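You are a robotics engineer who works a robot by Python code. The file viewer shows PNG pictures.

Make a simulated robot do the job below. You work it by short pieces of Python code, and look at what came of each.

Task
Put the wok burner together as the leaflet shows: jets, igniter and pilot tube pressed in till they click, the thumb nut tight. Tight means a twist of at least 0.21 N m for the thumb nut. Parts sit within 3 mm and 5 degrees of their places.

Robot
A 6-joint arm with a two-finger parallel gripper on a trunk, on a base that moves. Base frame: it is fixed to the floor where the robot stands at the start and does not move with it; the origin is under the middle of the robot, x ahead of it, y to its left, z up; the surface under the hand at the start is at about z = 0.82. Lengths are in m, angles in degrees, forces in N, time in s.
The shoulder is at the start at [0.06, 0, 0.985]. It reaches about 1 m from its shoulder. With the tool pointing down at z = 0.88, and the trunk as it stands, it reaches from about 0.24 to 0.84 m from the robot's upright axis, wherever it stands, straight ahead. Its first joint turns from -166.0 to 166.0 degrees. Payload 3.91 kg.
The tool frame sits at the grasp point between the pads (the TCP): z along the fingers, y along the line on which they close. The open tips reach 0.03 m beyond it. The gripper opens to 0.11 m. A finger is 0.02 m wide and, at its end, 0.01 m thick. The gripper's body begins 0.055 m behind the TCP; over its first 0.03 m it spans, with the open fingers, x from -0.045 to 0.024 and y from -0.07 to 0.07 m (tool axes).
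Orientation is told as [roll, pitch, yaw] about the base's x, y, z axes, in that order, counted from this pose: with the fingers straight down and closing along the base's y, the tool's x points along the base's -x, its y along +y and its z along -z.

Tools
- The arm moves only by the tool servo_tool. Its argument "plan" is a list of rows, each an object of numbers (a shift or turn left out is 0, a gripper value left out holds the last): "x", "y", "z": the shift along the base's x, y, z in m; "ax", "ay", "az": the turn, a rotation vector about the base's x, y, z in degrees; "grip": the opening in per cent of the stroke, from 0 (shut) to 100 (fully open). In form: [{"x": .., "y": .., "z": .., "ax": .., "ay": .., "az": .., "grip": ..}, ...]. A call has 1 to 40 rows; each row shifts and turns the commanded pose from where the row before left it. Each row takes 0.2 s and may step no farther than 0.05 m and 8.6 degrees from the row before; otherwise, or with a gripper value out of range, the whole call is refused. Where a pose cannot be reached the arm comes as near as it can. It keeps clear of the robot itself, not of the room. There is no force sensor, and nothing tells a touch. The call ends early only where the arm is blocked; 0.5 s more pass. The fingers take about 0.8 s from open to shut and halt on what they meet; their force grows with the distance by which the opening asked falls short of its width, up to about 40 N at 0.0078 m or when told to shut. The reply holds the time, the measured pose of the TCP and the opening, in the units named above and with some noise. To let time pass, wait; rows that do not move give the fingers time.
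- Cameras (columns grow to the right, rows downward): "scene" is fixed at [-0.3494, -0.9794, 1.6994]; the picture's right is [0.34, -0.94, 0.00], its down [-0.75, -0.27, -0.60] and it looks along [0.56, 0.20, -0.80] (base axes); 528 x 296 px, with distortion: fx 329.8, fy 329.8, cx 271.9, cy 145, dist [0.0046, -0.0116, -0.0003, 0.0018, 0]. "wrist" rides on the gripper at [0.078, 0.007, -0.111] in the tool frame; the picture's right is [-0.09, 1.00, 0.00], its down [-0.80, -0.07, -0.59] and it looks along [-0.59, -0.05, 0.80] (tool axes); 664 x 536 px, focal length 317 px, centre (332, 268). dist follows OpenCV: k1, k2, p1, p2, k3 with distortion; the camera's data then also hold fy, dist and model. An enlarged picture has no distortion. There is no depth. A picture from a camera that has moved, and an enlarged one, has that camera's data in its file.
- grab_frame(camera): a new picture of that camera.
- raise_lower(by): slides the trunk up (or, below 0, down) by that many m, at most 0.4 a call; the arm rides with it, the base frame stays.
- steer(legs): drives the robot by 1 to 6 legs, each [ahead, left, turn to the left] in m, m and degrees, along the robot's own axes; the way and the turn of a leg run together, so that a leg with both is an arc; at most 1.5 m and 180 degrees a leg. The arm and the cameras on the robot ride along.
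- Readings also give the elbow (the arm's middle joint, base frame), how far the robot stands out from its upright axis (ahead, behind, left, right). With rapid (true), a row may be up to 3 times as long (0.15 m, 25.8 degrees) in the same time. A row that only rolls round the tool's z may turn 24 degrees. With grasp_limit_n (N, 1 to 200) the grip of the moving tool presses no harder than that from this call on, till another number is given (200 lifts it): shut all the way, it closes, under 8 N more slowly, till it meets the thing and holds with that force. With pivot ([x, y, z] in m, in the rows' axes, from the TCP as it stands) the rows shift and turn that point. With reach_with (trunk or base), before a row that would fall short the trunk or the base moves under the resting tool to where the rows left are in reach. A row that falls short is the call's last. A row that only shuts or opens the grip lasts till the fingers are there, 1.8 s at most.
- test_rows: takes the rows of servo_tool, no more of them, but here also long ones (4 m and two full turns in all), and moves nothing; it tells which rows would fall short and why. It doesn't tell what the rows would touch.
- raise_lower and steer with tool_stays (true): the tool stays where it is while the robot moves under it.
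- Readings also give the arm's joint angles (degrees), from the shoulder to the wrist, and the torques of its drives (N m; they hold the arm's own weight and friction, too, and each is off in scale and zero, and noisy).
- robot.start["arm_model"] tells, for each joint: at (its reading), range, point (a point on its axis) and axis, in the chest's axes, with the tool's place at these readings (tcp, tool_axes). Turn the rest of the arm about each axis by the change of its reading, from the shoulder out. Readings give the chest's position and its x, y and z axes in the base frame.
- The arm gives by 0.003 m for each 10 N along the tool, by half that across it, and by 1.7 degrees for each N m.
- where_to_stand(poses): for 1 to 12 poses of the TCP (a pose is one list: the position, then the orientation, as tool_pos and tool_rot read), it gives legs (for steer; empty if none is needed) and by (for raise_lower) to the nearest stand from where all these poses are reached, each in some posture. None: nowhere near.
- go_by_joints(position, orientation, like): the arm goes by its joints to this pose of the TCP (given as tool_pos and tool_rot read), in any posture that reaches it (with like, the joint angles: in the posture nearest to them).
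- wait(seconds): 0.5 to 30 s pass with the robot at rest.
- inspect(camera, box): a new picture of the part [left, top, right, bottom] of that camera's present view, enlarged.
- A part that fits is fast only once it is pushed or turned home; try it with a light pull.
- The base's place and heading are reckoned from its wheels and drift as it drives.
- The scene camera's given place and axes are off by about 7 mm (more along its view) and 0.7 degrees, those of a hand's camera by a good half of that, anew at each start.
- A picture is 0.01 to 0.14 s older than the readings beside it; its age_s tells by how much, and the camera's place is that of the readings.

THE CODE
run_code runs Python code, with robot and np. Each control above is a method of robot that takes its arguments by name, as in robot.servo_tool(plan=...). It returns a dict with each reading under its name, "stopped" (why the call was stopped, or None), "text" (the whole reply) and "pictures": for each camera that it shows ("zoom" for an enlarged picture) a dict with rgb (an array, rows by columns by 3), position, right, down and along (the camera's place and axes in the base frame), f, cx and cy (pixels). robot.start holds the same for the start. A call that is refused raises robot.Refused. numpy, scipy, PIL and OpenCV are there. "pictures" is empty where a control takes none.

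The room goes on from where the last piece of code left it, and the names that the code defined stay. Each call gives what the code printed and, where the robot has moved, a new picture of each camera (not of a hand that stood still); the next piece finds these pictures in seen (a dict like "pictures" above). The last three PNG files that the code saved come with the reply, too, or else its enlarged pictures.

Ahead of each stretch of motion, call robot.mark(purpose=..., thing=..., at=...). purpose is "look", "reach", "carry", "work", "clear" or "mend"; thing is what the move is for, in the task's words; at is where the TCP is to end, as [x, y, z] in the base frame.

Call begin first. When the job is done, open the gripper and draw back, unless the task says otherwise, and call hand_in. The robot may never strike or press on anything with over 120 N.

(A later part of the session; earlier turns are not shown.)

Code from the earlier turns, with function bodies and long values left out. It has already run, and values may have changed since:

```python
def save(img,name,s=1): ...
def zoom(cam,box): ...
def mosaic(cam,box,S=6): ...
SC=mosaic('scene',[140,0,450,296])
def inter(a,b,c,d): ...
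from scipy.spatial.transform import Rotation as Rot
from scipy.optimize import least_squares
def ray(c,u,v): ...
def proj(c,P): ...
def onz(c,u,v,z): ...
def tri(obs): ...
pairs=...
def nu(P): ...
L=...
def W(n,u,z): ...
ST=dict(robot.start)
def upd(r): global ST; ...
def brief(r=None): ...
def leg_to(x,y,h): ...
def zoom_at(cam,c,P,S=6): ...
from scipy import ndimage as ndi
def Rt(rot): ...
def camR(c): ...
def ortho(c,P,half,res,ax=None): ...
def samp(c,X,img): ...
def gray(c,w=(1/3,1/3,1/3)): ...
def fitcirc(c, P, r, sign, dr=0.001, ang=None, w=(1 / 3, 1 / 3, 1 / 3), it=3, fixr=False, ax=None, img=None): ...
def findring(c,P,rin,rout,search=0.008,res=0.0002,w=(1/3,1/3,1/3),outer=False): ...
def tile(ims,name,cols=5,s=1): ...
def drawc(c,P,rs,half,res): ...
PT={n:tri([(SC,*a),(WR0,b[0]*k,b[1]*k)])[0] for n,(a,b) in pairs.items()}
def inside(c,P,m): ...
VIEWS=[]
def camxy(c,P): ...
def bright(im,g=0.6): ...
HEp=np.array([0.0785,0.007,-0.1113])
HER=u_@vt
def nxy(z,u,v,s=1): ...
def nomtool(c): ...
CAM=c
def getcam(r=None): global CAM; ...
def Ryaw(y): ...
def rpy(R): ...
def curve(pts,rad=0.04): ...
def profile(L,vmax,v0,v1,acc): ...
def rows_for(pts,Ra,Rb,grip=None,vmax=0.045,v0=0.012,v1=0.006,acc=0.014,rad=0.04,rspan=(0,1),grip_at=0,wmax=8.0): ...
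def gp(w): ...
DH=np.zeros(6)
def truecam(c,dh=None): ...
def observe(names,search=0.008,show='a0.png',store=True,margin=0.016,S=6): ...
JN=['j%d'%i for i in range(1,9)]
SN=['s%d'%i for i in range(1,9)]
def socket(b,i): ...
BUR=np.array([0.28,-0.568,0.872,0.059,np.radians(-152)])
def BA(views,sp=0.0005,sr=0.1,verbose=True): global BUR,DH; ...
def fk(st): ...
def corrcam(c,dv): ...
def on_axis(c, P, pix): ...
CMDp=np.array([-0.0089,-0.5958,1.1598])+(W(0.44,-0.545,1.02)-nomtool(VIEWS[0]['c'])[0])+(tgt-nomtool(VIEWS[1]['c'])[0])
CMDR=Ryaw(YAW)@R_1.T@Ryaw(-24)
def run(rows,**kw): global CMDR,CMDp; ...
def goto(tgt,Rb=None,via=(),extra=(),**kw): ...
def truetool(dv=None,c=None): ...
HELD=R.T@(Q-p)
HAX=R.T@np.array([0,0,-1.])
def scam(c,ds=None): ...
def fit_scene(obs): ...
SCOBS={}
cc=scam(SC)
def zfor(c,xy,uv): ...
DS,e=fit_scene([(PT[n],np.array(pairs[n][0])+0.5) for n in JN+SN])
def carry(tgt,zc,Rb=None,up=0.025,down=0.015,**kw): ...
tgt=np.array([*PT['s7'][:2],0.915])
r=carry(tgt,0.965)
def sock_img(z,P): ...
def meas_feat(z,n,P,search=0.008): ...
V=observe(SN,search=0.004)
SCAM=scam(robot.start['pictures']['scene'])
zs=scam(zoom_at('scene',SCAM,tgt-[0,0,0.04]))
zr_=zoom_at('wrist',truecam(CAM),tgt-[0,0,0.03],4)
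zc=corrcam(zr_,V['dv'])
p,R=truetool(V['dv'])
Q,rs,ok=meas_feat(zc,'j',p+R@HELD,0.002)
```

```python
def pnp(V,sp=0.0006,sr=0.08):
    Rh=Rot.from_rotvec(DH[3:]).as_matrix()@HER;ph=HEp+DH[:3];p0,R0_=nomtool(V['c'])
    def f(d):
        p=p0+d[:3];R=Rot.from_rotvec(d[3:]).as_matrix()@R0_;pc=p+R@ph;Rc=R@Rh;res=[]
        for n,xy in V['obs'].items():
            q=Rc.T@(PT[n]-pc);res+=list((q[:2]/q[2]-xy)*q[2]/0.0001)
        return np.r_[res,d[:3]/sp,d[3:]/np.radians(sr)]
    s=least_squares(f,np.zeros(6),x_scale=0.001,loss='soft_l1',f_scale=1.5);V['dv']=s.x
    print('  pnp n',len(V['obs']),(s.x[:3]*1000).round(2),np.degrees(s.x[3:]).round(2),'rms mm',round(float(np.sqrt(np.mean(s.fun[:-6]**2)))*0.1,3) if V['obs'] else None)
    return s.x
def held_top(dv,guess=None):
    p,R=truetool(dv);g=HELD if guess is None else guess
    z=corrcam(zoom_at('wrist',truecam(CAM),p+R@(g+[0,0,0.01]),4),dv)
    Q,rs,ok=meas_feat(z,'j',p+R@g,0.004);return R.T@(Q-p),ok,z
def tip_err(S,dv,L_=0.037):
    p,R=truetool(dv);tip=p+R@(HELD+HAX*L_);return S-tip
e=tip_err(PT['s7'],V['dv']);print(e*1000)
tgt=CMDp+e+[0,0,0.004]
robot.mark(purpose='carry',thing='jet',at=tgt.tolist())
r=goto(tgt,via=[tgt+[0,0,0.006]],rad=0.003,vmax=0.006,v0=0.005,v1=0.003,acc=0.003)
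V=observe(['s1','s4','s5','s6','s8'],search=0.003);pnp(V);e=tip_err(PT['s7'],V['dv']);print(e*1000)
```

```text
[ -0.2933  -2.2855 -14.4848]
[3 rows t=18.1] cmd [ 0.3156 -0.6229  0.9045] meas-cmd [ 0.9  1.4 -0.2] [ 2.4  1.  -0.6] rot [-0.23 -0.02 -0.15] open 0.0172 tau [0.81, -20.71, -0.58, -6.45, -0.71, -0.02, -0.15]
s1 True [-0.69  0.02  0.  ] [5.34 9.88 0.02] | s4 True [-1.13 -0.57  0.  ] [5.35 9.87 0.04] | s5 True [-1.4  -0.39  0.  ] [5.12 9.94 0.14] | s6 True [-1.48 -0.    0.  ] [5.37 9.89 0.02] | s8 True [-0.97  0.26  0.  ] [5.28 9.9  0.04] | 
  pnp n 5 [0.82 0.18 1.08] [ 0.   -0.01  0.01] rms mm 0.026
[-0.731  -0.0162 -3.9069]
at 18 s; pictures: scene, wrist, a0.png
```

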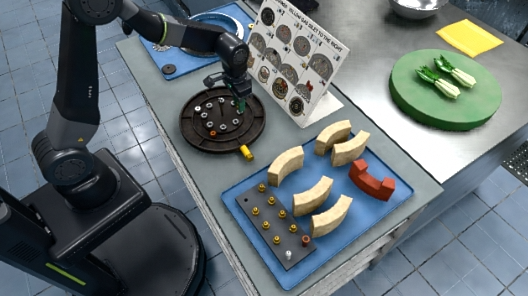

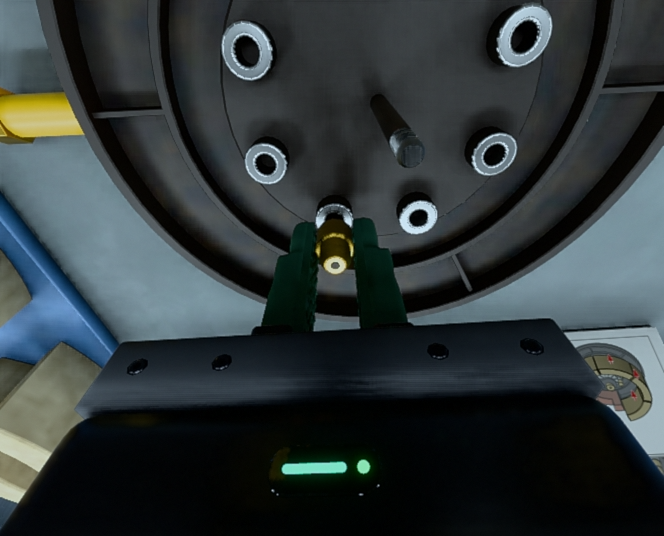

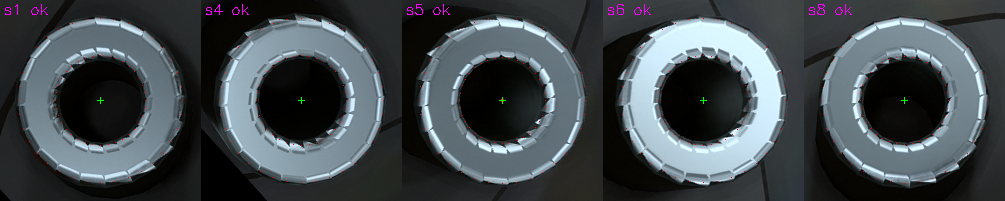

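```python
robot.mark(purpose='work',thing='jet',at=(CMDp+[e[0],e[1],e[2]-0.0097]).tolist())
r=run([dict(x=float(e[0]),y=float(e[1]),z=-0.002),dict(z=-0.003),dict(z=-0.004),dict(z=-0.004),dict(z=-0.004)])
V=observe(['s1','s4','s5','s6','s8'],search=0.004);pnp(V,sp=0.003);h,ok,z=held_top(V['dv']);print('held',h*1000,ok)
e=tip_err(PT['s7'],V['dv'],0.0273);print('body bottom to socket top',e*1000);save(bright(z['rgb'],0.8),'a1.png',2)
```

```text
[5 rows t=19.3] cmd [ 0.3148 -0.6229  0.8875] meas-cmd [1.8 0.9 3.2] [1.8 1.4 4.2] rot [-0.08 -0.15 -0.17] open 0.0172 tau [1.72, -16.13, -0.57, -3.4, -0.9, -0.15, -0.07]
s1 True [ 0.46 -0.45  0.  ] [5.32 9.87 0.02] | s4 True [-0.09 -1.28  0.  ] [5.33 9.85 0.04] | s5 True [-0.5  -1.06  0.  ] [5.12 9.91 0.13] | s6 True [-0.64 -0.54  0.  ] [5.34 9.85 0.02] | s8 True [ 0.06 -0.13  0.  ] [5.27 9.87 0.06] | 
  pnp n 5 [-0.27  0.78  1.41] [-0.02 -0.01  0.04] rms mm 0.034
held [0.326  0.0473 4.2144] True
body bottom to socket top [ 0.1435 -0.1605 -0.3264]
at 19 s; pictures: scene, wrist, a0.png, a1.png
```

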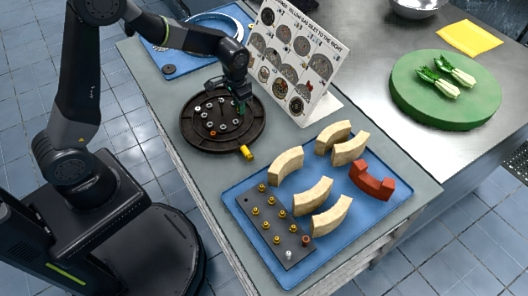

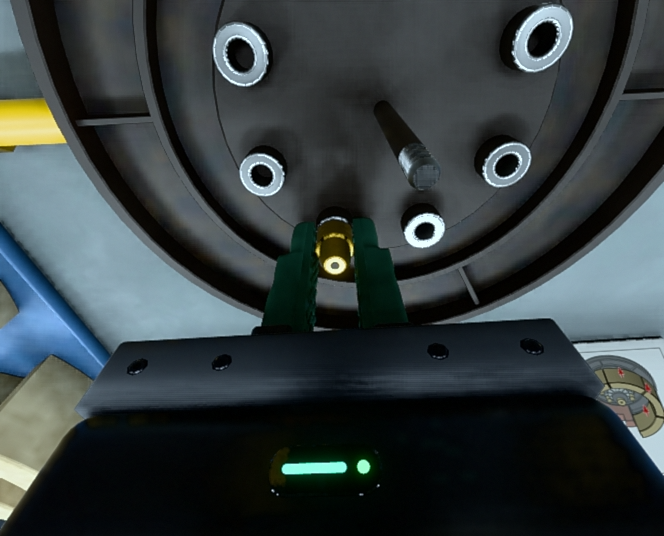

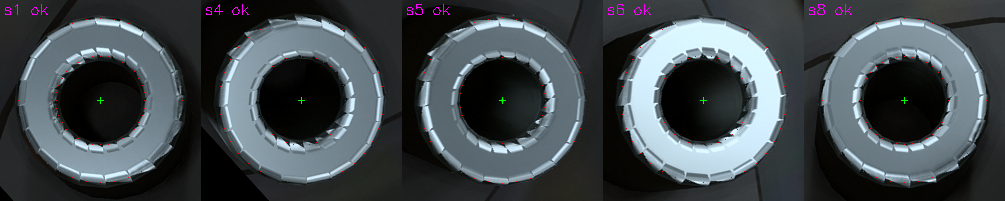

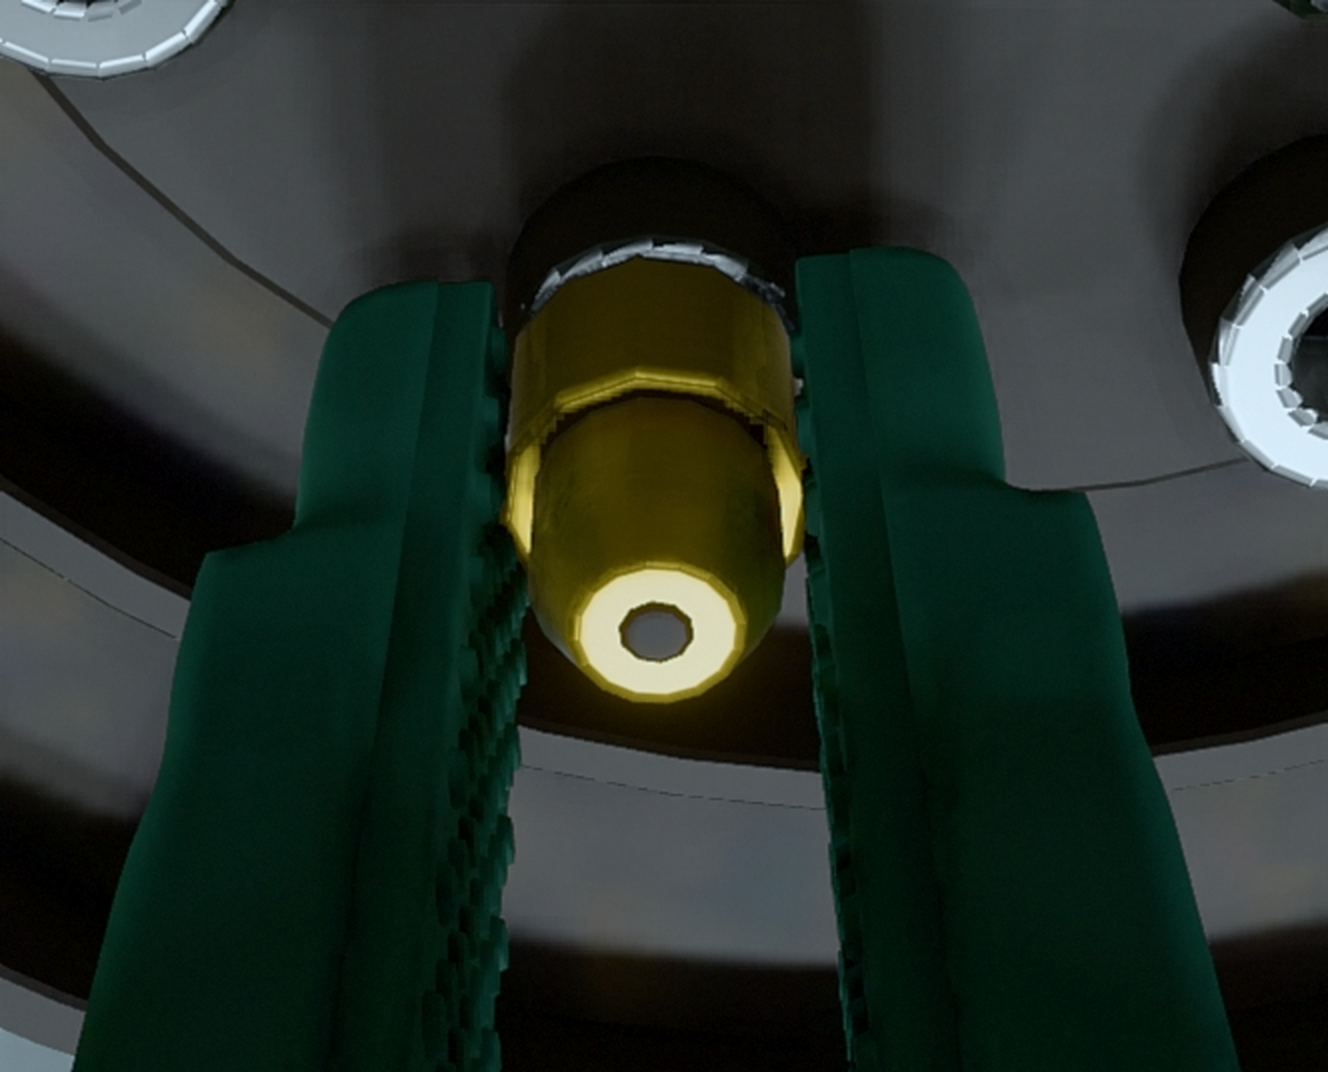

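```python
r=run([dict(z=-0.0025),dict(z=-0.002)])
V=observe(['s1','s4','s5','s6','s8'],search=0.004,show=None);pnp(V,sp=0.003);h,ok,z=held_top(V['dv']);print('held',h*1000,ok)
e=tip_err(PT['s7'],V['dv'],0.0273);print('body bottom to socket top',e*1000);save(bright(z['rgb'],0.8),'a1.png',1)
```

```text
[2 rows t=19.9] cmd [ 0.3148 -0.6229  0.883 ] meas-cmd [1.8 0.9 7.7] [1.7 1.4 8.7] rot [-0.11 -0.17 -0.17] open 0.0172 tau [1.32, -11.13, -0.68, -1.67, -0.36, -0.46, -0.06]
s1 True [ 0.21 -0.44  0.  ] [5.33 9.88 0.03] | s4 True [-0.19 -1.11  0.  ] [5.34 9.87 0.06] | s5 True [-0.53 -0.96  0.  ] [5.11 9.93 0.15] | s6 True [-0.67 -0.55  0.  ] [5.34 9.88 0.04] | s8 True [-0.12 -0.19  0.  ] [5.28 9.89 0.05] | 
  pnp n 5 [-0.05  0.73  1.11] [-0.02 -0.01  0.05] rms mm 0.031
held [0.3243 0.0424 4.2145] True
body bottom to socket top [-0.1235 -0.1193  0.015 ]
at 20 s; pictures: scene, wrist, a1.png
```

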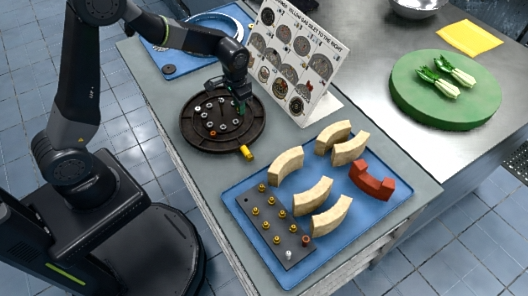

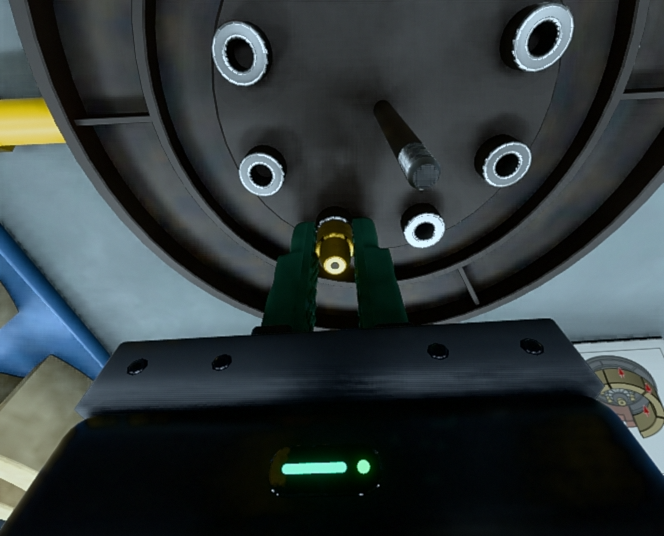

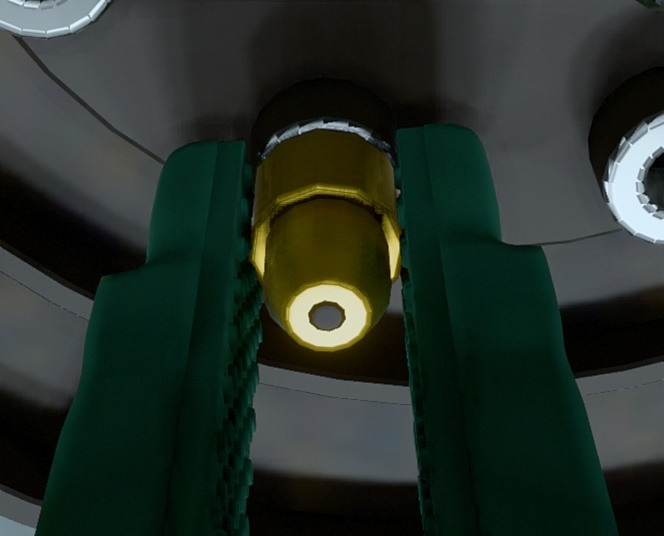

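```python
r=run([dict(z=0.006),dict(z=0.0045)])
V=observe(['s1','s4','s5','s6','s8'],search=0.004,show=None);pnp(V,sp=0.003);h,ok,z=held_top(V['dv']);print('held',h*1000,ok)
e=tip_err(PT['s7'],V['dv'],0.0273);print('body bottom to socket top',e*1000);save(bright(z['rgb'],0.8),'a1.png',1)
```

```text
[2 rows t=20.5] cmd [ 0.3148 -0.6229  0.8935] meas-cmd [ 1.8  0.9 -2.8] [ 1.8  1.4 -1.8] rot [-0.02 -0.1  -0.2 ] open 0.0172 tau [2.47, -22.9, -0.58, -6.42, -1.65, 0.26, -0.08]
s1 True [ 0.2  -0.43  0.  ] [5.34 9.89 0.02] | s4 True [-0.14 -1.05  0.  ] [5.35 9.88 0.05] | s5 True [-0.49 -0.93  0.  ] [5.11 9.94 0.12] | s6 True [-0.62 -0.52  0.  ] [5.34 9.87 0.03] | s8 True [-0.11 -0.18  0.  ] [5.28 9.9  0.04] | 
  pnp n 5 [-0.05  0.7   1.05] [-0.02 -0.01  0.05] rms mm 0.036
held [0.3259 0.0397 4.2143] True
body bottom to socket top [-0.1214 -0.1087  0.0377]
at 21 s; pictures: scene, wrist, a1.png
```

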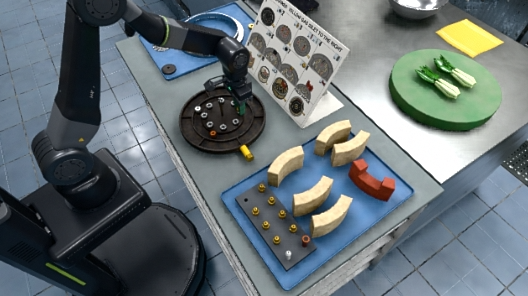

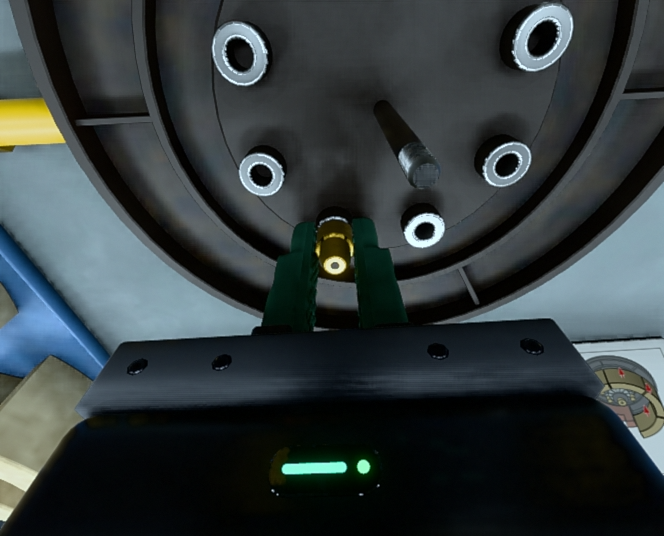

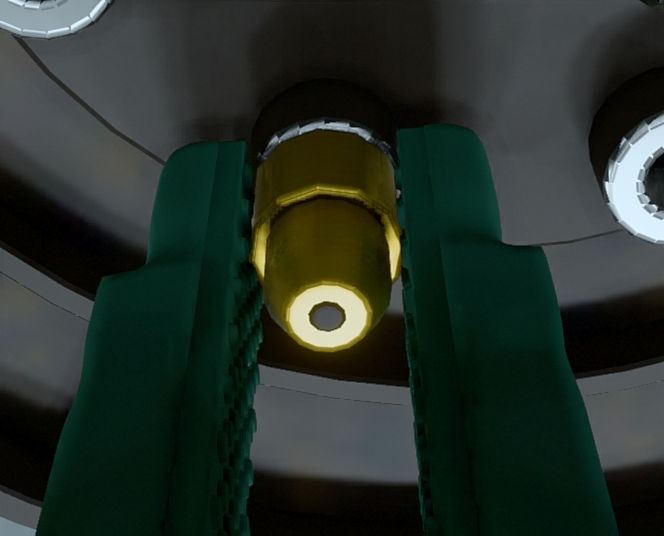

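```python
cc=scam(SC)
for bot,top in [((920,1300),(927,1227)),((825,1124),(827,1045)),((1032,1426),(1043,1360)),((1097,941),(1114,856)),((1480,1210),(1527,1133))]:
    B=onz(cc,*bot,0.824);print(nu(B),zfor(cc,B[:2],top))
# pilot and igniter stand in line with the jets
for n,a,b,uv in(('pilot','j2','j8',(995,1432)),('ign','j1','j7',(891,1505))):
    xy=PT[b][:2]+(PT[b][:2]-PT[a][:2])/3;print(n,xy,zfor(cc,xy,uv))
print({n:PT[n] for n in JN})
```

```text
[ 0.5686 -0.7036  0.824 ] (np.float64(0.9020750103902601), array([2.1645, 0.2705]))
[ 0.5831 -0.6009  0.824 ] (np.float64(0.9007962846099824), array([0.1071, 0.0027]))
[ 0.5759 -0.7813  0.824 ] (np.float64(0.8997991134974738), array([6.4626, 1.7502]))
[ 0.7654 -0.5885  0.824 ] (np.float64(0.9001737685773412), array([1.8398, 0.4085]))
[ 0.8234 -0.8143  0.824 ] (np.float64(0.9016339121508101), array([0.9604, 0.6027]))
pilot [-0.0442 -0.957 ] (np.float64(0.8839424277814387), array([0.1906, 0.0439]))
ign [-0.0894 -0.9253] (np.float64(0.8867857154793233), array([0.0509, 0.0061]))
{'j1': array([ 0.0256, -0.7613,  0.8634]), 'j2': array([ 0.0707, -0.7929,  0.8634]), 'j3': array([-0.0031, -0.8022,  0.8634]), 'j4': array([ 0.042 , -0.8339,  0.8634]), 'j5': array([-0.0319, -0.8433,  0.8634]), 'j6': array([ 0.0133, -0.8749,  0.8634]), 'j7': array([-0.0606, -0.8843,  0.8634]), 'j8': array([-0.0155, -0.916 ,  0.8634])}
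at 21 s; pictures: none, as the robot has not moved
```

```python
JH=0.0273
SEAT={}
def seat(sn):
    SEAT[sn]=True;PT['jS'+sn[1]]=PT[sn]+[0,0,JH]
seat('s7')
for i in range(1,9): PT['h%d'%i]=PT['j%d'%i]-[0,0,JH]
_mf=meas_feat
def meas_feat(z,n,P,search=0.008):
    if n[0]=='h':
        Q,s=findring(z,P,0.005,0.008,search=search);Q,r,e=fitcirc(z,Q,0.005,1,0.0012);return Q,[r],(e<0.00012 and 0.004<r<0.0065 and s>8)
    return _mf(z,n,P,search)
def occluded(P,rad=0.004):
    # hidden by the gripper's body or fingers?
    p,R=nomtool(CAM);q=R.T@(P-p);cpos=HEp+DH[:3];op=ST['opening']/2
    u,v=proj(truecam(CAM),P)
    if v>342-(u-120)*0.052-6 and 70<u<610: return True
    for zz in np.linspace(-0.05,0.03,17):
        if zz>q[2]: break
        s=cpos+(q-cpos)*(zz-cpos[2])/(q[2]-cpos[2]);th=0.011 if zz>0.01 else 0.017
        if abs(s[0])<0.0105+rad and op-rad<abs(s[1])<op+th+rad: return True
    return False
def vis(names):
    ct=truecam(CAM);return [n for n in names if inside(ct,PT[n],0.003 if n[0]=='j' else 0.009) and not occluded(PT[n],0.002 if n[0]=='j' else 0.007)]
INRACK=JN[1:]
def to_jet(jn,prev):
    robot.mark(purpose='clear',thing=prev,at=(CMDp+[0,0,0.04]).tolist())
    run([dict(z=-0.002,grip=gp(0.031)),dict()])
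    tgt=np.array([*PT[jn][:2],0.870])-BIAS_R
    robot.mark(purpose='reach',thing='jet',at=tgt.tolist())
    carry(tgt,0.965,up=0.03,down=0.035,v0=0.015,v1=0.005)
    V=observe(vis(INRACK),search=0.005);pnp(V);p,R=truetool(V['dv']);print('jet in tool',R.T@(PT[jn]-p)*1000,'true-cmd',(p-CMDp)*1000)
    return V
BIAS_R=np.array([0.0002,0.0012,0.])
V=to_jet('j2','jet')
```

```text
[2 rows t=21.5] cmd [ 0.3148 -0.6229  0.8915] meas-cmd [ 0.8 -0.5 -0.8] [ 1.1 -0.5  0.3] rot [-0.01 -0.1  -0.21] open 0.0312 tau [-0.18, -21.32, -0.62, -6.53, -0.64, 0.02, -0.03]
[13 rows t=24.7] cmd [ 0.0705 -0.7941  0.87  ] meas-cmd [ 0.8  0.4 -0.1] [-0.3 -0.8 -0.1] rot [-0.01  0.07 -0.09] open 0.0312 tau [-0.24, -22.07, -0.42, -5.84, -0.61, 0.05, 0.01]
j2 True [1.29 0.26 0.  ] [2.1] | j3 True [0.98 0.2  0.  ] [2.11] | j4 True [1.17 0.04 0.  ] [2.1] | j5 True [ 0.86 -0.02  0.  ] [2.12] | j6 True [ 1.05 -0.23  0.  ] [2.11] | j8 True [ 0.92 -0.56  0.  ] [2.15] | 
  pnp n 6 [-1.03 -0.47 -0.48] [ 0.06 -0.01 -0.01] rms mm 0.019
jet in tool [0.4232 1.2089 6.0305] true-cmd [-0.186  -0.0247 -0.5461]
at 25 s; pictures: scene, wrist, a0.png
```

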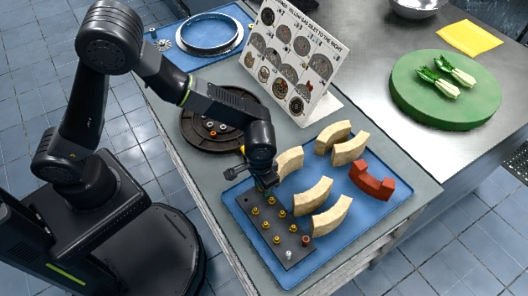

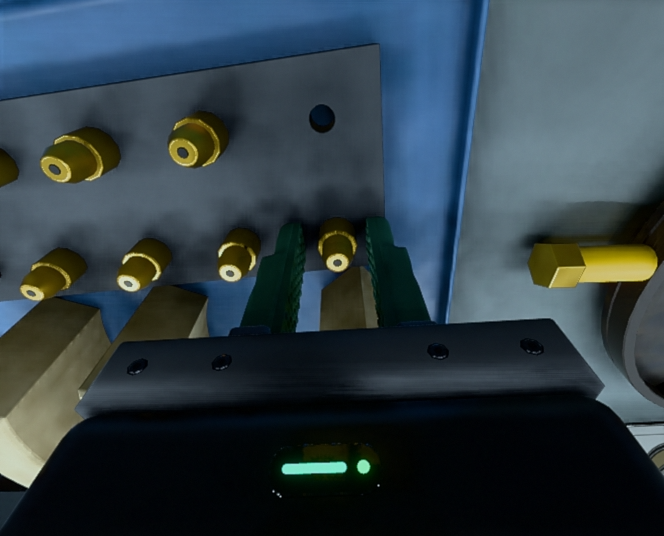

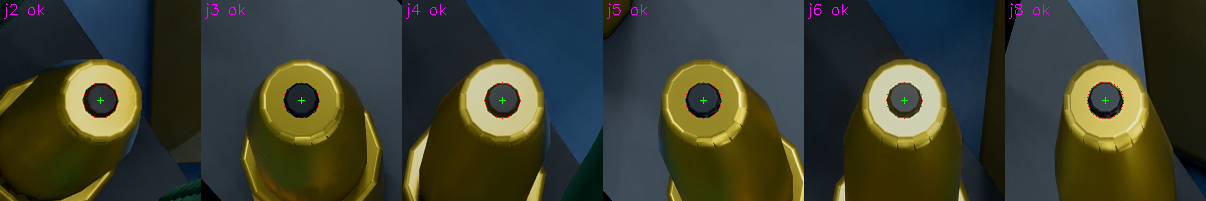

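```python
BIAS_R=np.zeros(3)
def grip_jet(jn,V):
    global HELD,HAX
    p,R=truetool(V['dv']);d=PT[jn]-p;dz=float(np.clip(d[2]+0.0052,-0.003,0.003));dz=dz if abs(dz)>0.001 else 0.
    rows=([dict(x=float(d[0]),y=float(d[1]),z=dz)] if np.hypot(d[0],d[1])>0.0005 or dz else [])+[dict(grip=0)]
    run(rows);INRACK.remove(jn)
    V=observe(vis(INRACK+EXTRA),search=0.004,show=None);pnp(V);p,R=truetool(V['dv'])
    h,ok,z=held_top(V['dv'],R.T@(PT[jn]-p));print('held',h*1000,ok,'shift at grip',(p+R@h-PT[jn])*1000)
    assert ok and 0.016<ST['opening']<0.0185
    HELD=h;HAX=R.T@np.array([0,0,-1.]);save(z['rgb'],'a1.png');return V
EXTRA=[]
def bur_feats(): return vis([('jS'+n[1] if n in SEAT else n) for n in SN if n!=CUR])
def to_sock(sn,zc=0.965,via=None):
    global CUR;CUR=sn
    tgt=PT[sn]-CMDR@(HELD+HAX*0.037)+[0,0,0.0055]-BIAS_S
    robot.mark(purpose='carry',thing='jet',at=tgt.tolist())
    carry(tgt,zc,up=0.02,down=0.03)
    V=observe(bur_feats(),search=0.004);pnp(V);h,ok,z=held_top(V['dv']);p,R=truetool(V['dv'])
    e=tip_err(PT[sn],V['dv']);print('held change',(h-HELD)*1000,ok,'tip err',e*1000,'true-cmd',(p-CMDp)*1000);return V,e
BIAS_S=np.array([0.001,0.001,0.0005])
grip_jet('j2',V)
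V,e=to_sock('s6',zc=0.992)
```

```text
[2 rows t=25.5] cmd [ 0.0709 -0.7929  0.87  ] meas-cmd [-0.6 -1.7 -0. ] [-0.6 -0.4  0.8] rot [ 0.2   0.14 -0.06] open 0.0175 tau [-0.08, -21.65, -0.48, -6.05, -0.68, 0.01, -0.11]
j3 True [ 0.19 -1.52  0.  ] [2.11] | j4 True [ 0.32 -1.52  0.  ] [2.1] | j5 True [ 0.14 -1.64  0.  ] [2.11] | j6 True [ 0.28 -1.65  0.  ] [2.1] | j8 True [ 0.24 -1.79  0.  ] [2.14] | 
  pnp n 5 [-0.22  1.28 -0.29] [-0.   -0.01 -0.04] rms mm 0.01
held [-0.3275  0.0475  6.2513] True shift at grip [-0.3197 -0.5871  0.    ]
[15 rows t=29.0] cmd [ 0.3443 -0.5863  0.9085] meas-cmd [0.5 0.8 0.3] [ 0.2 -0.1  0.5] rot [ 0.15  0.17 -0.07] open 0.0175 tau [-0.51, -21.34, -0.72, -6.47, -0.7, -0.03, -0.1]
s1 True [0.3  0.13 0.  ] [ 5.21 10.02  0.18] | s4 True [0.37 0.4  0.  ] [5.41 9.96 0.04] | s5 True [0.42 0.36 0.  ] [5.35 9.97 0.08] | jS7 True [0.42 0.04 0.  ] [2.09] | s8 True [0.28 0.16 0.  ] [5.36 9.99 0.03] | 
  pnp n 5 [-0.32 -0.33 -0.33] [-0.01  0.01 -0.02] rms mm 0.042
held change [-0.0436 -0.0021 -0.0002] True tip err [ 0.9403  0.4546 -5.0157] true-cmd [0.1989 0.4422 0.0172]
at 29 s; pictures: scene, wrist, a1.png, a0.png
```

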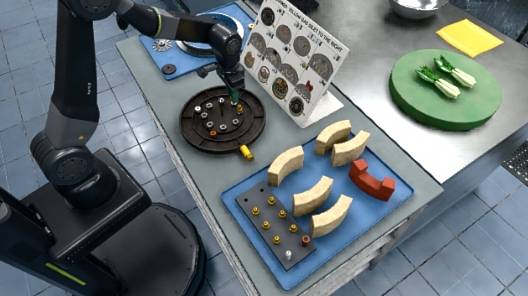

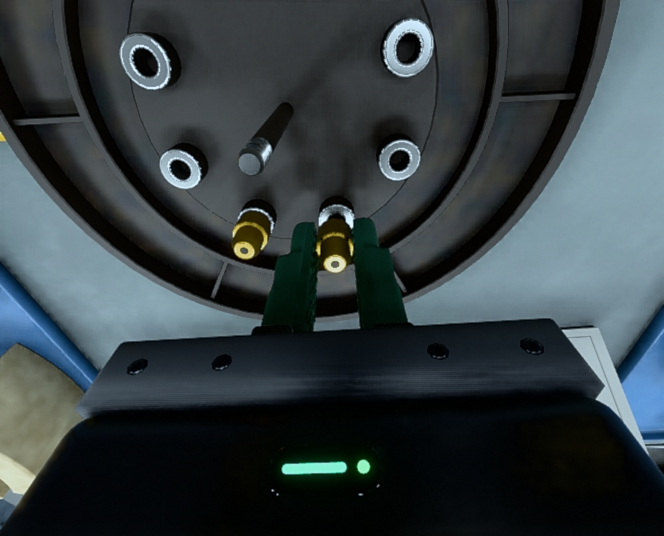

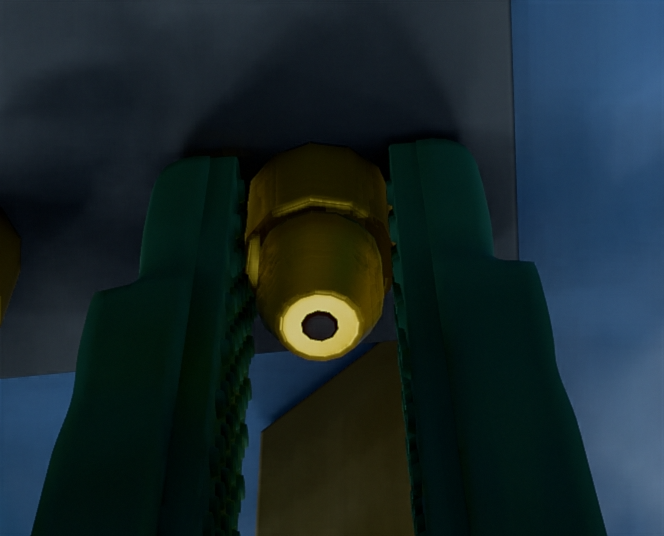

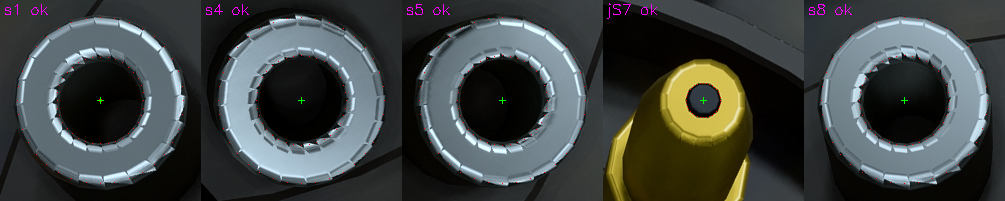

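```python
def gap(sn,L_=None,show=None):
    V=observe(bur_feats(),search=0.004,show=show);pnp(V,sp=0.002);h,ok,z=held_top(V['dv']);p,R=truetool(V['dv'])
    e=PT[sn]-(p+R@(h+HAX*JH));print('  held change',((h-HELD)*1000).round(2),ok,'gap',(e*1000).round(2));save(z['rgb'],'a1.png');return e,p
def press_jet(sn,e,V):
    p,R=truetool(V['dv']);off=p[2]-CMDp[2];zs=CMDp[2]+e[2]-0.0097   # commanded height at which the jet is flush
    robot.mark(purpose='work',thing='jet',at=[CMDp[0]+e[0],CMDp[1]+e[1],zs])
    D=zs+0.003-CMDp[2]
    run([dict(x=float(e[0]),y=float(e[1]),z=-0.0015),dict(z=-0.0025),dict(z=float((D+0.004)/2)),dict(z=float((D+0.004)/2))])
    lag=(nomtool(CAM)[0][2]+ST['tool_pos'][2])/2-CMDp[2]-off
    print('  lag',round(lag*1000,1))
    if lag>0.003: print('BLOCKED');return False
    return finish_jet(sn,zs)
def finish_jet(sn,zs):
    D=zs-0.008-CMDp[2]
    run([dict(z=float(D*0.4)),dict(z=float(D*0.35)),dict(z=float(D*0.25))])
    e1,p1=gap(sn)
    if abs(e1[2])>0.0007: print('NOT HOME');return False
    run([dict(z=0.006),dict(z=0.005)])
    e2,p2=gap(sn)
    ok=abs(p2[2]-p1[2])<0.0005 and abs(e2[2])<0.0007
    print('HOLDS' if ok else 'CAME FREE',round((p2[2]-p1[2])*1000,2))
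    if ok: seat(sn)
    return ok
press_jet('s6',e,V)
```

```text
[4 rows t=30.2] cmd [ 0.3452 -0.5858  0.8968] meas-cmd [ 0.3  0.  -0.3] [0.4 0.  0.3] rot [ 0.07  0.14 -0.13] open 0.0175 tau [-0.49, -21.68, -0.69, -6.29, -0.58, -0.15, -0.06]
  lag -0.0
[3 rows t=31.1] cmd [ 0.3452 -0.5858  0.8858] meas-cmd [-0.7  0.1  7.8] [ 0.2 -1.   9.1] rot [ 0.    0.07 -0.1 ] open 0.0175 tau [-0.39, -10.44, -0.25, -2.73, 0.12, -1.1, -0.07]
s1 True [-0.75 -0.3   0.  ] [ 5.2  10.    0.16] | s4 True [-0.84 -0.33  0.  ] [5.4  9.91 0.03] | s5 True [-0.94 -0.28  0.  ] [5.34 9.94 0.08] | jS7 True [-0.89 -0.32  0.  ] [2.09] | s8 True [-0.89 -0.25  0.  ] [5.35 9.97 0.06] | 
  pnp n 5 [0.86 0.33 0.09] [ 0.    0.02 -0.  ] rms mm 0.045
  held change [-0.06 -0.02 -0.  ] True gap [-0.1   0.13  0.13]
[2 rows t=31.7] cmd [ 0.3452 -0.5858  0.8968] meas-cmd [-0.6  0.1 -3.1] [ 0.3 -1.  -2. ] rot [-0.01  0.12 -0.15] open 0.0175 tau [-1.14, -24.39, -0.73, -8.16, -0.67, -0.25, -0.08]
s1 True [-0.78 -0.34  0.  ] [ 5.22 10.    0.17] | s4 True [-0.8  -0.28  0.  ] [5.4  9.92 0.04] | s5 True [-0.87 -0.26  0.  ] [5.35 9.94 0.08] | jS7 True [-0.83 -0.39  0.  ] [2.1] | s8 True [-0.88 -0.3   0.  ] [5.36 9.98 0.05] | 
  pnp n 5 [ 0.84  0.29 -0.04] [-0.    0.01 -0.01] rms mm 0.042
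  held change [-0.12 -0.04 -0.  ] True gap [-0.16  0.2   0.2 ]
HOLDS -0.07
at 32 s; pictures: scene, wrist, a1.png
```

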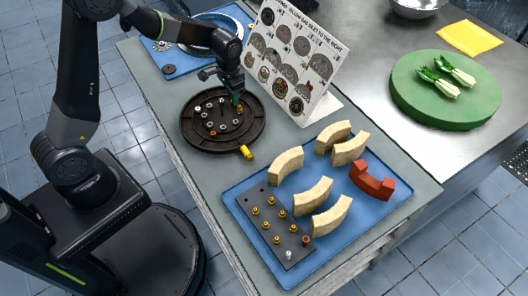

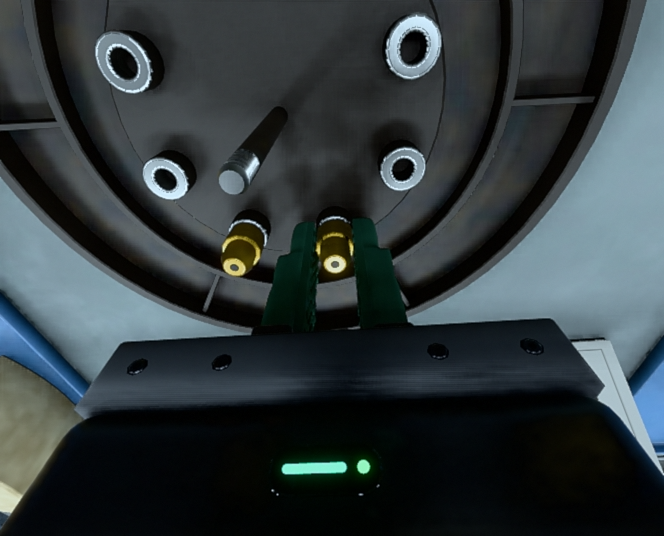

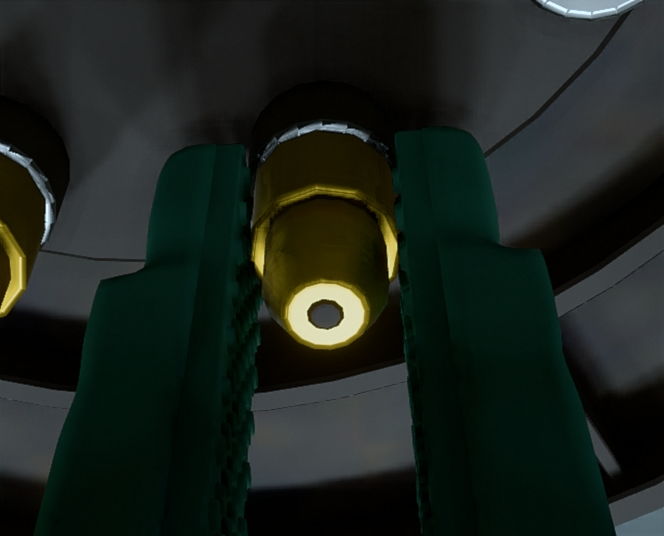

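```python
def seg_pts(a,b,z,n=12): return [np.array([*(a[:2]+(b[:2]-a[:2])*t),z]) for t in np.linspace(0,1,n)]
BRICKPIX={'b1':[(765,1030),(827,1045),(984,923),(969,874),(870,910),(800,970),(870,975),(925,940)],
'b4':[(920,1166),(927,1227),(1161,1077),(1097,1052),(1020,1138),(1060,1185)],'b5':[(1030,1295),(1043,1360),(1274,1190),(1207,1166),(1130,1262),(1180,1305)]}
OBS_BR=[onz(scam(SC),u,v,0.901) for b in BRICKPIX.values() for u,v in b]
PT['pilot']=np.array([-0.0442,-0.957,0.884]);PT['ign']=np.array([-0.0894,-0.9253,0.8868])
def obstacles():
    o=[(np.array([*BUR[:2],0.931]),0.004)]+[(P,0.002) for P in OBS_BR]
    return o
def clearance(pts,R,op,below):
    m=1;hx,hy=0.012,op/2+0.017
    for p in pts:
        for P,rad in obstacles():
            q=R.T@(P-p);dz=q[2]-below   # how far the obstacle's top is under the lowest point
            dxy=np.hypot(max(abs(q[0])-hx,0),max(abs(q[1])-hy,0))-rad
            m=min(m,np.hypot(max(dxy,0),max(dz,0)))
    return m
def pick_zc(tgt,up,down,op,below,zmin=0.95):
    for zc in np.arange(zmin,1.03,0.008):
        a=np.array([*CMDp[:2],zc]);b=np.array([*tgt[:2],zc])
        out,s=curve([CMDp,a,b,tgt],[max(0.01,zc-CMDp[2]-up),max(0.01,zc-tgt[2]-down)])
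        P=np.stack([np.interp(np.linspace(0,s[-1],70),s,out[:,j]) for j in range(3)],1)
        lim=min(0.014,clearance([P[0],P[-1]],CMDR,op,below)-0.001)
        if clearance(P,CMDR,op,below)>=lim: return float(zc)
    raise RuntimeError('no path')
def to_jet(jn,prev):
    robot.mark(purpose='clear',thing=prev,at=(CMDp+[0,0,0.04]).tolist())
    run([dict(z=-0.002,grip=gp(0.031)),dict()])
    tgt=np.array([*PT[jn][:2],0.8692])-BIAS_R
    robot.mark(purpose='reach',thing='jet',at=tgt.tolist())
    zc=pick_zc(tgt,0.03,0.04,0.031,0.03);print('zc',zc)
    carry(tgt,zc,up=0.03,down=0.04,v0=0.015,v1=0.005)
    V=observe(vis(INRACK+EXTRA),search=0.005,show=None);pnp(V);p,R=truetool(V['dv']);print('jet in tool',R.T@(PT[jn]-p)*1000,'true-cmd',(p-CMDp)*1000)
    assert np.abs((R.T@(PT[jn]-p))[:2]).max()<0.004
    return V
def to_sock(sn):
    global CUR;CUR=sn
    tgt=PT[sn]-CMDR@(HELD+HAX*0.037)+[0,0,0.0055]-BIAS_S
    robot.mark(purpose='carry',thing='jet',at=tgt.tolist())
    zc=pick_zc(tgt,0.04,0.03,0.018,0.044,0.958);print('zc',zc)
    carry(tgt,zc,up=0.04,down=0.03)
    V=observe(bur_feats(),search=0.004);pnp(V);h,ok,z=held_top(V['dv']);p,R=truetool(V['dv'])
    e=tip_err(PT[sn],V['dv']);print('held change',(h-HELD)*1000,ok,'tip err',e*1000,'true-cmd',(p-CMDp)*1000)
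    assert ok and np.linalg.norm(h-HELD)<0.0004 and len(V['obs'])>=2 and np.hypot(e[0],e[1])<0.003
    return V,e
BIAS_S=np.array([0.0005,0.0006,0.0003])
def cycle(jn,sn):
    V=to_jet(jn,'jet');grip_jet(jn,V);V,e=to_sock(sn);return press_jet(sn,e,V)
print(cycle('j4','s5'))
```

```text
[2 rows t=32.6] cmd [ 0.3452 -0.5858  0.8948] meas-cmd [1.1 0.4 0.8] [ 1.7 -0.3  1.9] rot [ 0.05  0.07 -0.04] open 0.0315 tau [0.15, -20.4, -0.32, -6.01, -0.6, 0.09, -0.08]
zc 0.95
[14 rows t=36.6] cmd [ 0.042  -0.8339  0.8692] meas-cmd [-1.6  1.5  0.6] [-0.9  0.3 -1.1] rot [ 0.09  0.06 -0.17] open 0.0315 tau [0.38, -23.85, -0.41, -6.17, -0.6, -0.07, -0.14]
j3 True [-0.05  0.01  0.  ] [2.13] | j4 True [ 0.48 -0.38  0.  ] [2.12] | j5 True [-0.39 -0.43  0.  ] [2.13] | j6 True [ 0.12 -0.85  0.  ] [2.12] | j7 True [-0.73 -0.85  0.  ] [2.13] | j8 True [-0.23 -1.32  0.  ] [2.13] | 
  pnp n 6 [ 0.25 -0.25 -1.3 ] [0.02 0.01 0.03] rms mm 0.015
jet in tool [-1.8149 -0.1585  5.0363] true-cmd [-1.3452  1.2131 -0.7359]
[2 rows t=37.5] cmd [ 0.0434 -0.8351  0.8692] meas-cmd [ 0.3  1.3 -1.3] [ 0.6  0.4 -1.3] rot [ 0.19  0.09 -0.14] open 0.0175 tau [-0.23, -23.29, -0.33, -6.25, -0.62, -0.09, -0.06]
j3 True [0.55 0.21 0.  ] [2.1] | j5 True [0.68 0.41 0.  ] [2.09] | j6 True [0.49 0.53 0.  ] [2.08] | j7 True [0.82 0.62 0.  ] [2.1] | j8 True [0.62 0.71 0.  ] [2.09] | 
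  pnp n 5 [-0.62 -0.12  0.48] [-0.    0.02 -0.  ] rms mm 0.009
held [0.7676 0.0206 4.9978] True shift at grip [0.442  0.4688 0.    ]
zc 0.998
[17 rows t=42.0] cmd [ 0.3414 -0.5408  0.9075] meas-cmd [ 1.5 -0.8 -1.2] [ 1.1 -0.  -1.7] rot [ 0.05  0.22 -0.16] open 0.0175 tau [-0.17, -19.71, -0.58, -6.16, -0.72, -0.01, -0.05]
s1 True [-0.03 -1.84  0.  ] [ 5.33 10.04  0.01] | s2 True [ 0.07 -1.69  0.  ] [ 5.21 10.05  0.17] | s3 True [ 0.07 -1.57  0.  ] [5.4  9.97 0.03] | s4 True [ 0.14 -1.53  0.  ] [ 5.37 10.01  0.02] | jS7 True [ 0.23 -2.13  0.  ] [2.1] | s8 True [ 0.   -1.97  0.  ] [ 5.37 10.01  0.11] | 
  pnp n 6 [-0.09  1.48 -0.45] [0.06 0.03 0.02] rms mm 0.05
held change [-0.0632  0.0007 -0.0003] True tip err [-0.7646 -0.1487 -3.5997] true-cmd [ 1.4409  0.6696 -1.6037]
[4 rows t=43.1] cmd [ 0.3406 -0.5409  0.8972] meas-cmd [ 1.1  0.  -0.9] [ 1.4 -0.7 -0.3] rot [ 0.3   0.27 -0.14] open 0.0175 tau [-0.18, -20.33, -0.53, -7.25, -0.81, -0.27, -0.04]
  lag 1.0
[3 rows t=44.0] cmd [ 0.3406 -0.5409  0.8862] meas-cmd [1.7 0.4 6.4] [0.8 0.  6.2] rot [ 0.11  0.07 -0.17] open 0.0175 tau [0.1, -13.68, -0.58, -2.39, 0.18, -0.39, -0.16]
s1 True [ 0.35 -0.08  0.  ] [ 5.31 10.    0.03] | s2 True [ 0.44 -0.12  0.  ] [ 5.21 10.01  0.15] | s3 True [ 0.38 -0.14  0.  ] [5.38 9.95 0.03] | s4 True [ 0.34 -0.12  0.  ] [ 5.35 10.    0.03] | jS7 True [ 0.3  -0.44  0.  ] [2.11] | s8 True [ 0.25 -0.12  0.  ] [5.29 9.99 0.14] | 
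  pnp n 6 [-0.32  0.2  -0.08] [0.02 0.07 0.04] rms mm 0.054
  held change [-0.07 -0.01 -0.  ] True gap [-0.03  0.05  0.04]
[2 rows t=44.9] cmd [ 0.3406 -0.5409  0.8972] meas-cmd [1.8 0.6 0.2] [ 1.7 -0.4  1.3] rot [ 0.08  0.12 -0.18] open 0.0175 tau [-0.39, -19.6, -0.69, -6.35, -0.43, -0.13, -0.09]
s1 True [-0.23 -0.82  0.  ] [ 5.32 10.05  0.04] | s2 True [-0.14 -0.65  0.  ] [ 5.23 10.08  0.13] | s3 True [-0.07 -0.48  0.  ] [5.41 9.99 0.03] | s4 True [ 0.12 -0.45  0.  ] [ 5.36 10.05  0.04] | jS7 True [ 0.14 -1.43  0.  ] [2.12] | s8 True [-0.16 -1.02  0.  ] [ 5.34 10.04  0.11] | 
  pnp n 6 [ 0.03  0.41 -0.77] [0.03 0.07 0.05] rms mm 0.056
  held change [-0.07 -0.   -0.  ] True gap [-0.45 -0.29 -4.04]
CAME FREE 4.08
False
at 45 s; pictures: scene, wrist, a0.png, a1.png
```

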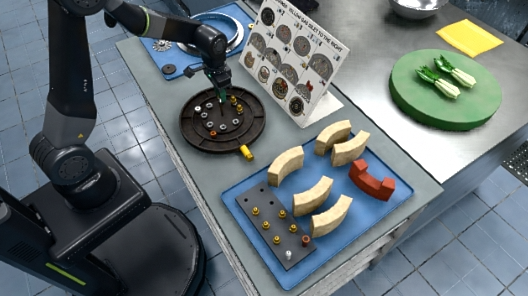

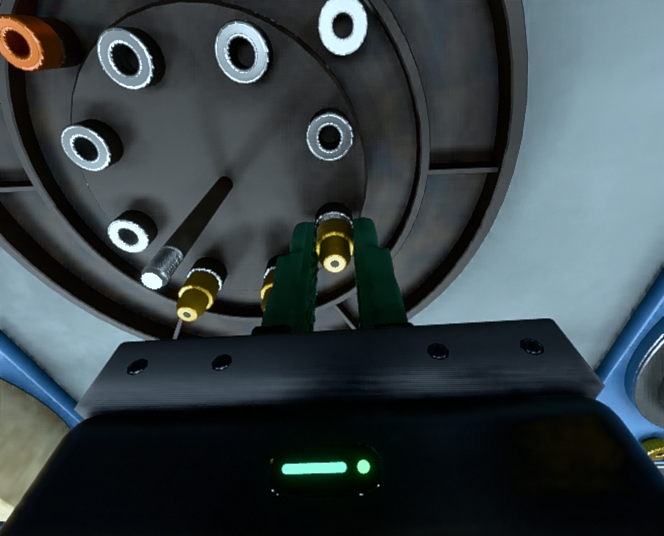

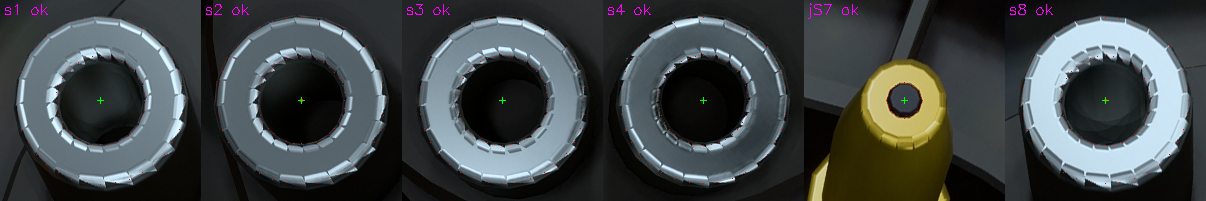

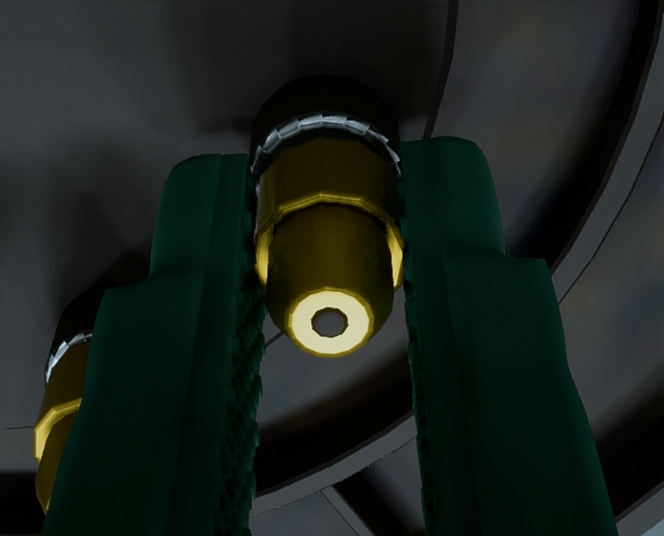

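```python
def zseat(): return lambda sn:(PT[sn]-CMDR@(HELD+HAX*JH))[2]
def finish_jet(sn,zs=None,over=0.009):
    zs=zseat()(sn);D=zs-over-CMDp[2]
    run([dict(z=float(D*0.4)),dict(z=float(D*0.35)),dict(z=float(D*0.25))])
    e1,p1=gap(sn)
    if abs(e1[2])>0.0005: print('NOT HOME');return False
    D=p1[2]+0.0025-CMDp[2]
    run([dict(z=float(D*0.65)),dict(z=float(D*0.35))])
    e2,p2=gap(sn)
    ok=abs(p2[2]-p1[2])<0.0004 and abs(e2[2])<0.0006
    print('HOLDS' if ok else 'CAME FREE',round((p2[2]-p1[2])*1000,2))
    if ok: seat(sn)
    return ok
robot.mark(purpose='mend',thing='jet',at=(CMDp+[0,0,0.01]).tolist())
run([dict(z=0.005),dict(z=0.005)])
V=observe(bur_feats(),search=0.004,show=None);pnp(V);e=tip_err(PT['s5'],V['dv']);print(e*1000)
print(press_jet('s5',e,V))
```

```text
[2 rows t=45.5] cmd [ 0.3406 -0.5409  0.9072] meas-cmd [1.6 1.3 0.7] [0.4 0.9 1.9] rot [ 0.08  0.08 -0.17] open 0.0175 tau [0.57, -19.03, -0.56, -6.44, -0.58, 0.1, -0.1]
s1 True [0.14 0.2  0.  ] [ 5.31 10.03  0.07] | s2 True [0.22 0.33 0.  ] [ 5.22 10.04  0.17] | s3 True [0.25 0.44 0.  ] [5.4  9.98 0.04] | s4 True [0.36 0.46 0.  ] [ 5.38 10.02  0.03] | jS7 True [ 0.37 -0.21  0.  ] [2.1] | s8 True [0.15 0.06 0.  ] [ 5.35 10.01  0.12] | 
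  pnp n 6 [-0.26 -0.47 -0.51] [0.03 0.04 0.04] rms mm 0.048
[ 0.0576 -0.1563 -5.048 ]
[4 rows t=46.7] cmd [ 0.3407 -0.5411  0.8954] meas-cmd [2.5 0.3 1.3] [ 1.9 -0.2  1.4] rot [ 0.13  0.31 -0.15] open 0.0175 tau [-1.27, -19.14, -0.5, -6.4, -0.3, -0.22, -0.01]
  lag 1.2
[3 rows t=47.5] cmd [ 0.3407 -0.5411  0.8836] meas-cmd [1.5 0.9 9.4] [0.5 0.7 8.3] rot [ 0.07  0.09 -0.15] open 0.0175 tau [-1.22, -9.62, -0.39, -1.77, 0.64, -0.79, -0.06]
s1 True [ 0.04 -0.2   0.  ] [ 5.33 10.04  0.05] | s2 True [ 0.12 -0.07  0.  ] [ 5.22 10.05  0.16] | s3 True [0.15 0.06 0.  ] [5.4  9.98 0.02] | s4 True [0.26 0.12 0.  ] [ 5.36 10.03  0.03] | jS7 True [ 0.34 -0.6   0.  ] [2.11] | s8 True [ 0.09 -0.32  0.  ] [ 5.31 10.02  0.15] | 
  pnp n 6 [-0.19 -0.13 -0.52] [0.03 0.04 0.02] rms mm 0.047
  held change [-0.1  0.  -0. ] True gap [-0.07  0.08  0.16]
[2 rows t=48.1] cmd [ 0.3407 -0.5411  0.8949] meas-cmd [ 1.5  0.9 -2. ] [ 0.6  0.7 -3. ] rot [ 0.13  0.15 -0.19] open 0.0175 tau [-0.44, -23.08, -0.26, -7.05, -0.88, 0.16, -0.11]
s1 True [ 0.01 -0.13  0.  ] [ 5.36 10.03  0.02] | s2 True [ 0.11 -0.03  0.  ] [ 5.23 10.07  0.14] | s3 True [0.15 0.11 0.  ] [5.4  9.98 0.04] | s4 True [0.28 0.15 0.  ] [ 5.35 10.03  0.06] | jS7 True [ 0.31 -0.51  0.  ] [2.11] | s8 True [ 0.07 -0.2   0.  ] [ 5.31 10.01  0.13] | 
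  pnp n 6 [-0.19 -0.16 -0.49] [0.01 0.03 0.03] rms mm 0.046
  held change [-0.15 -0.01 -0.  ] True gap [-0.13  0.12  0.15]
HOLDS 0.01
True
at 48 s; pictures: scene, wrist, a1.png
```

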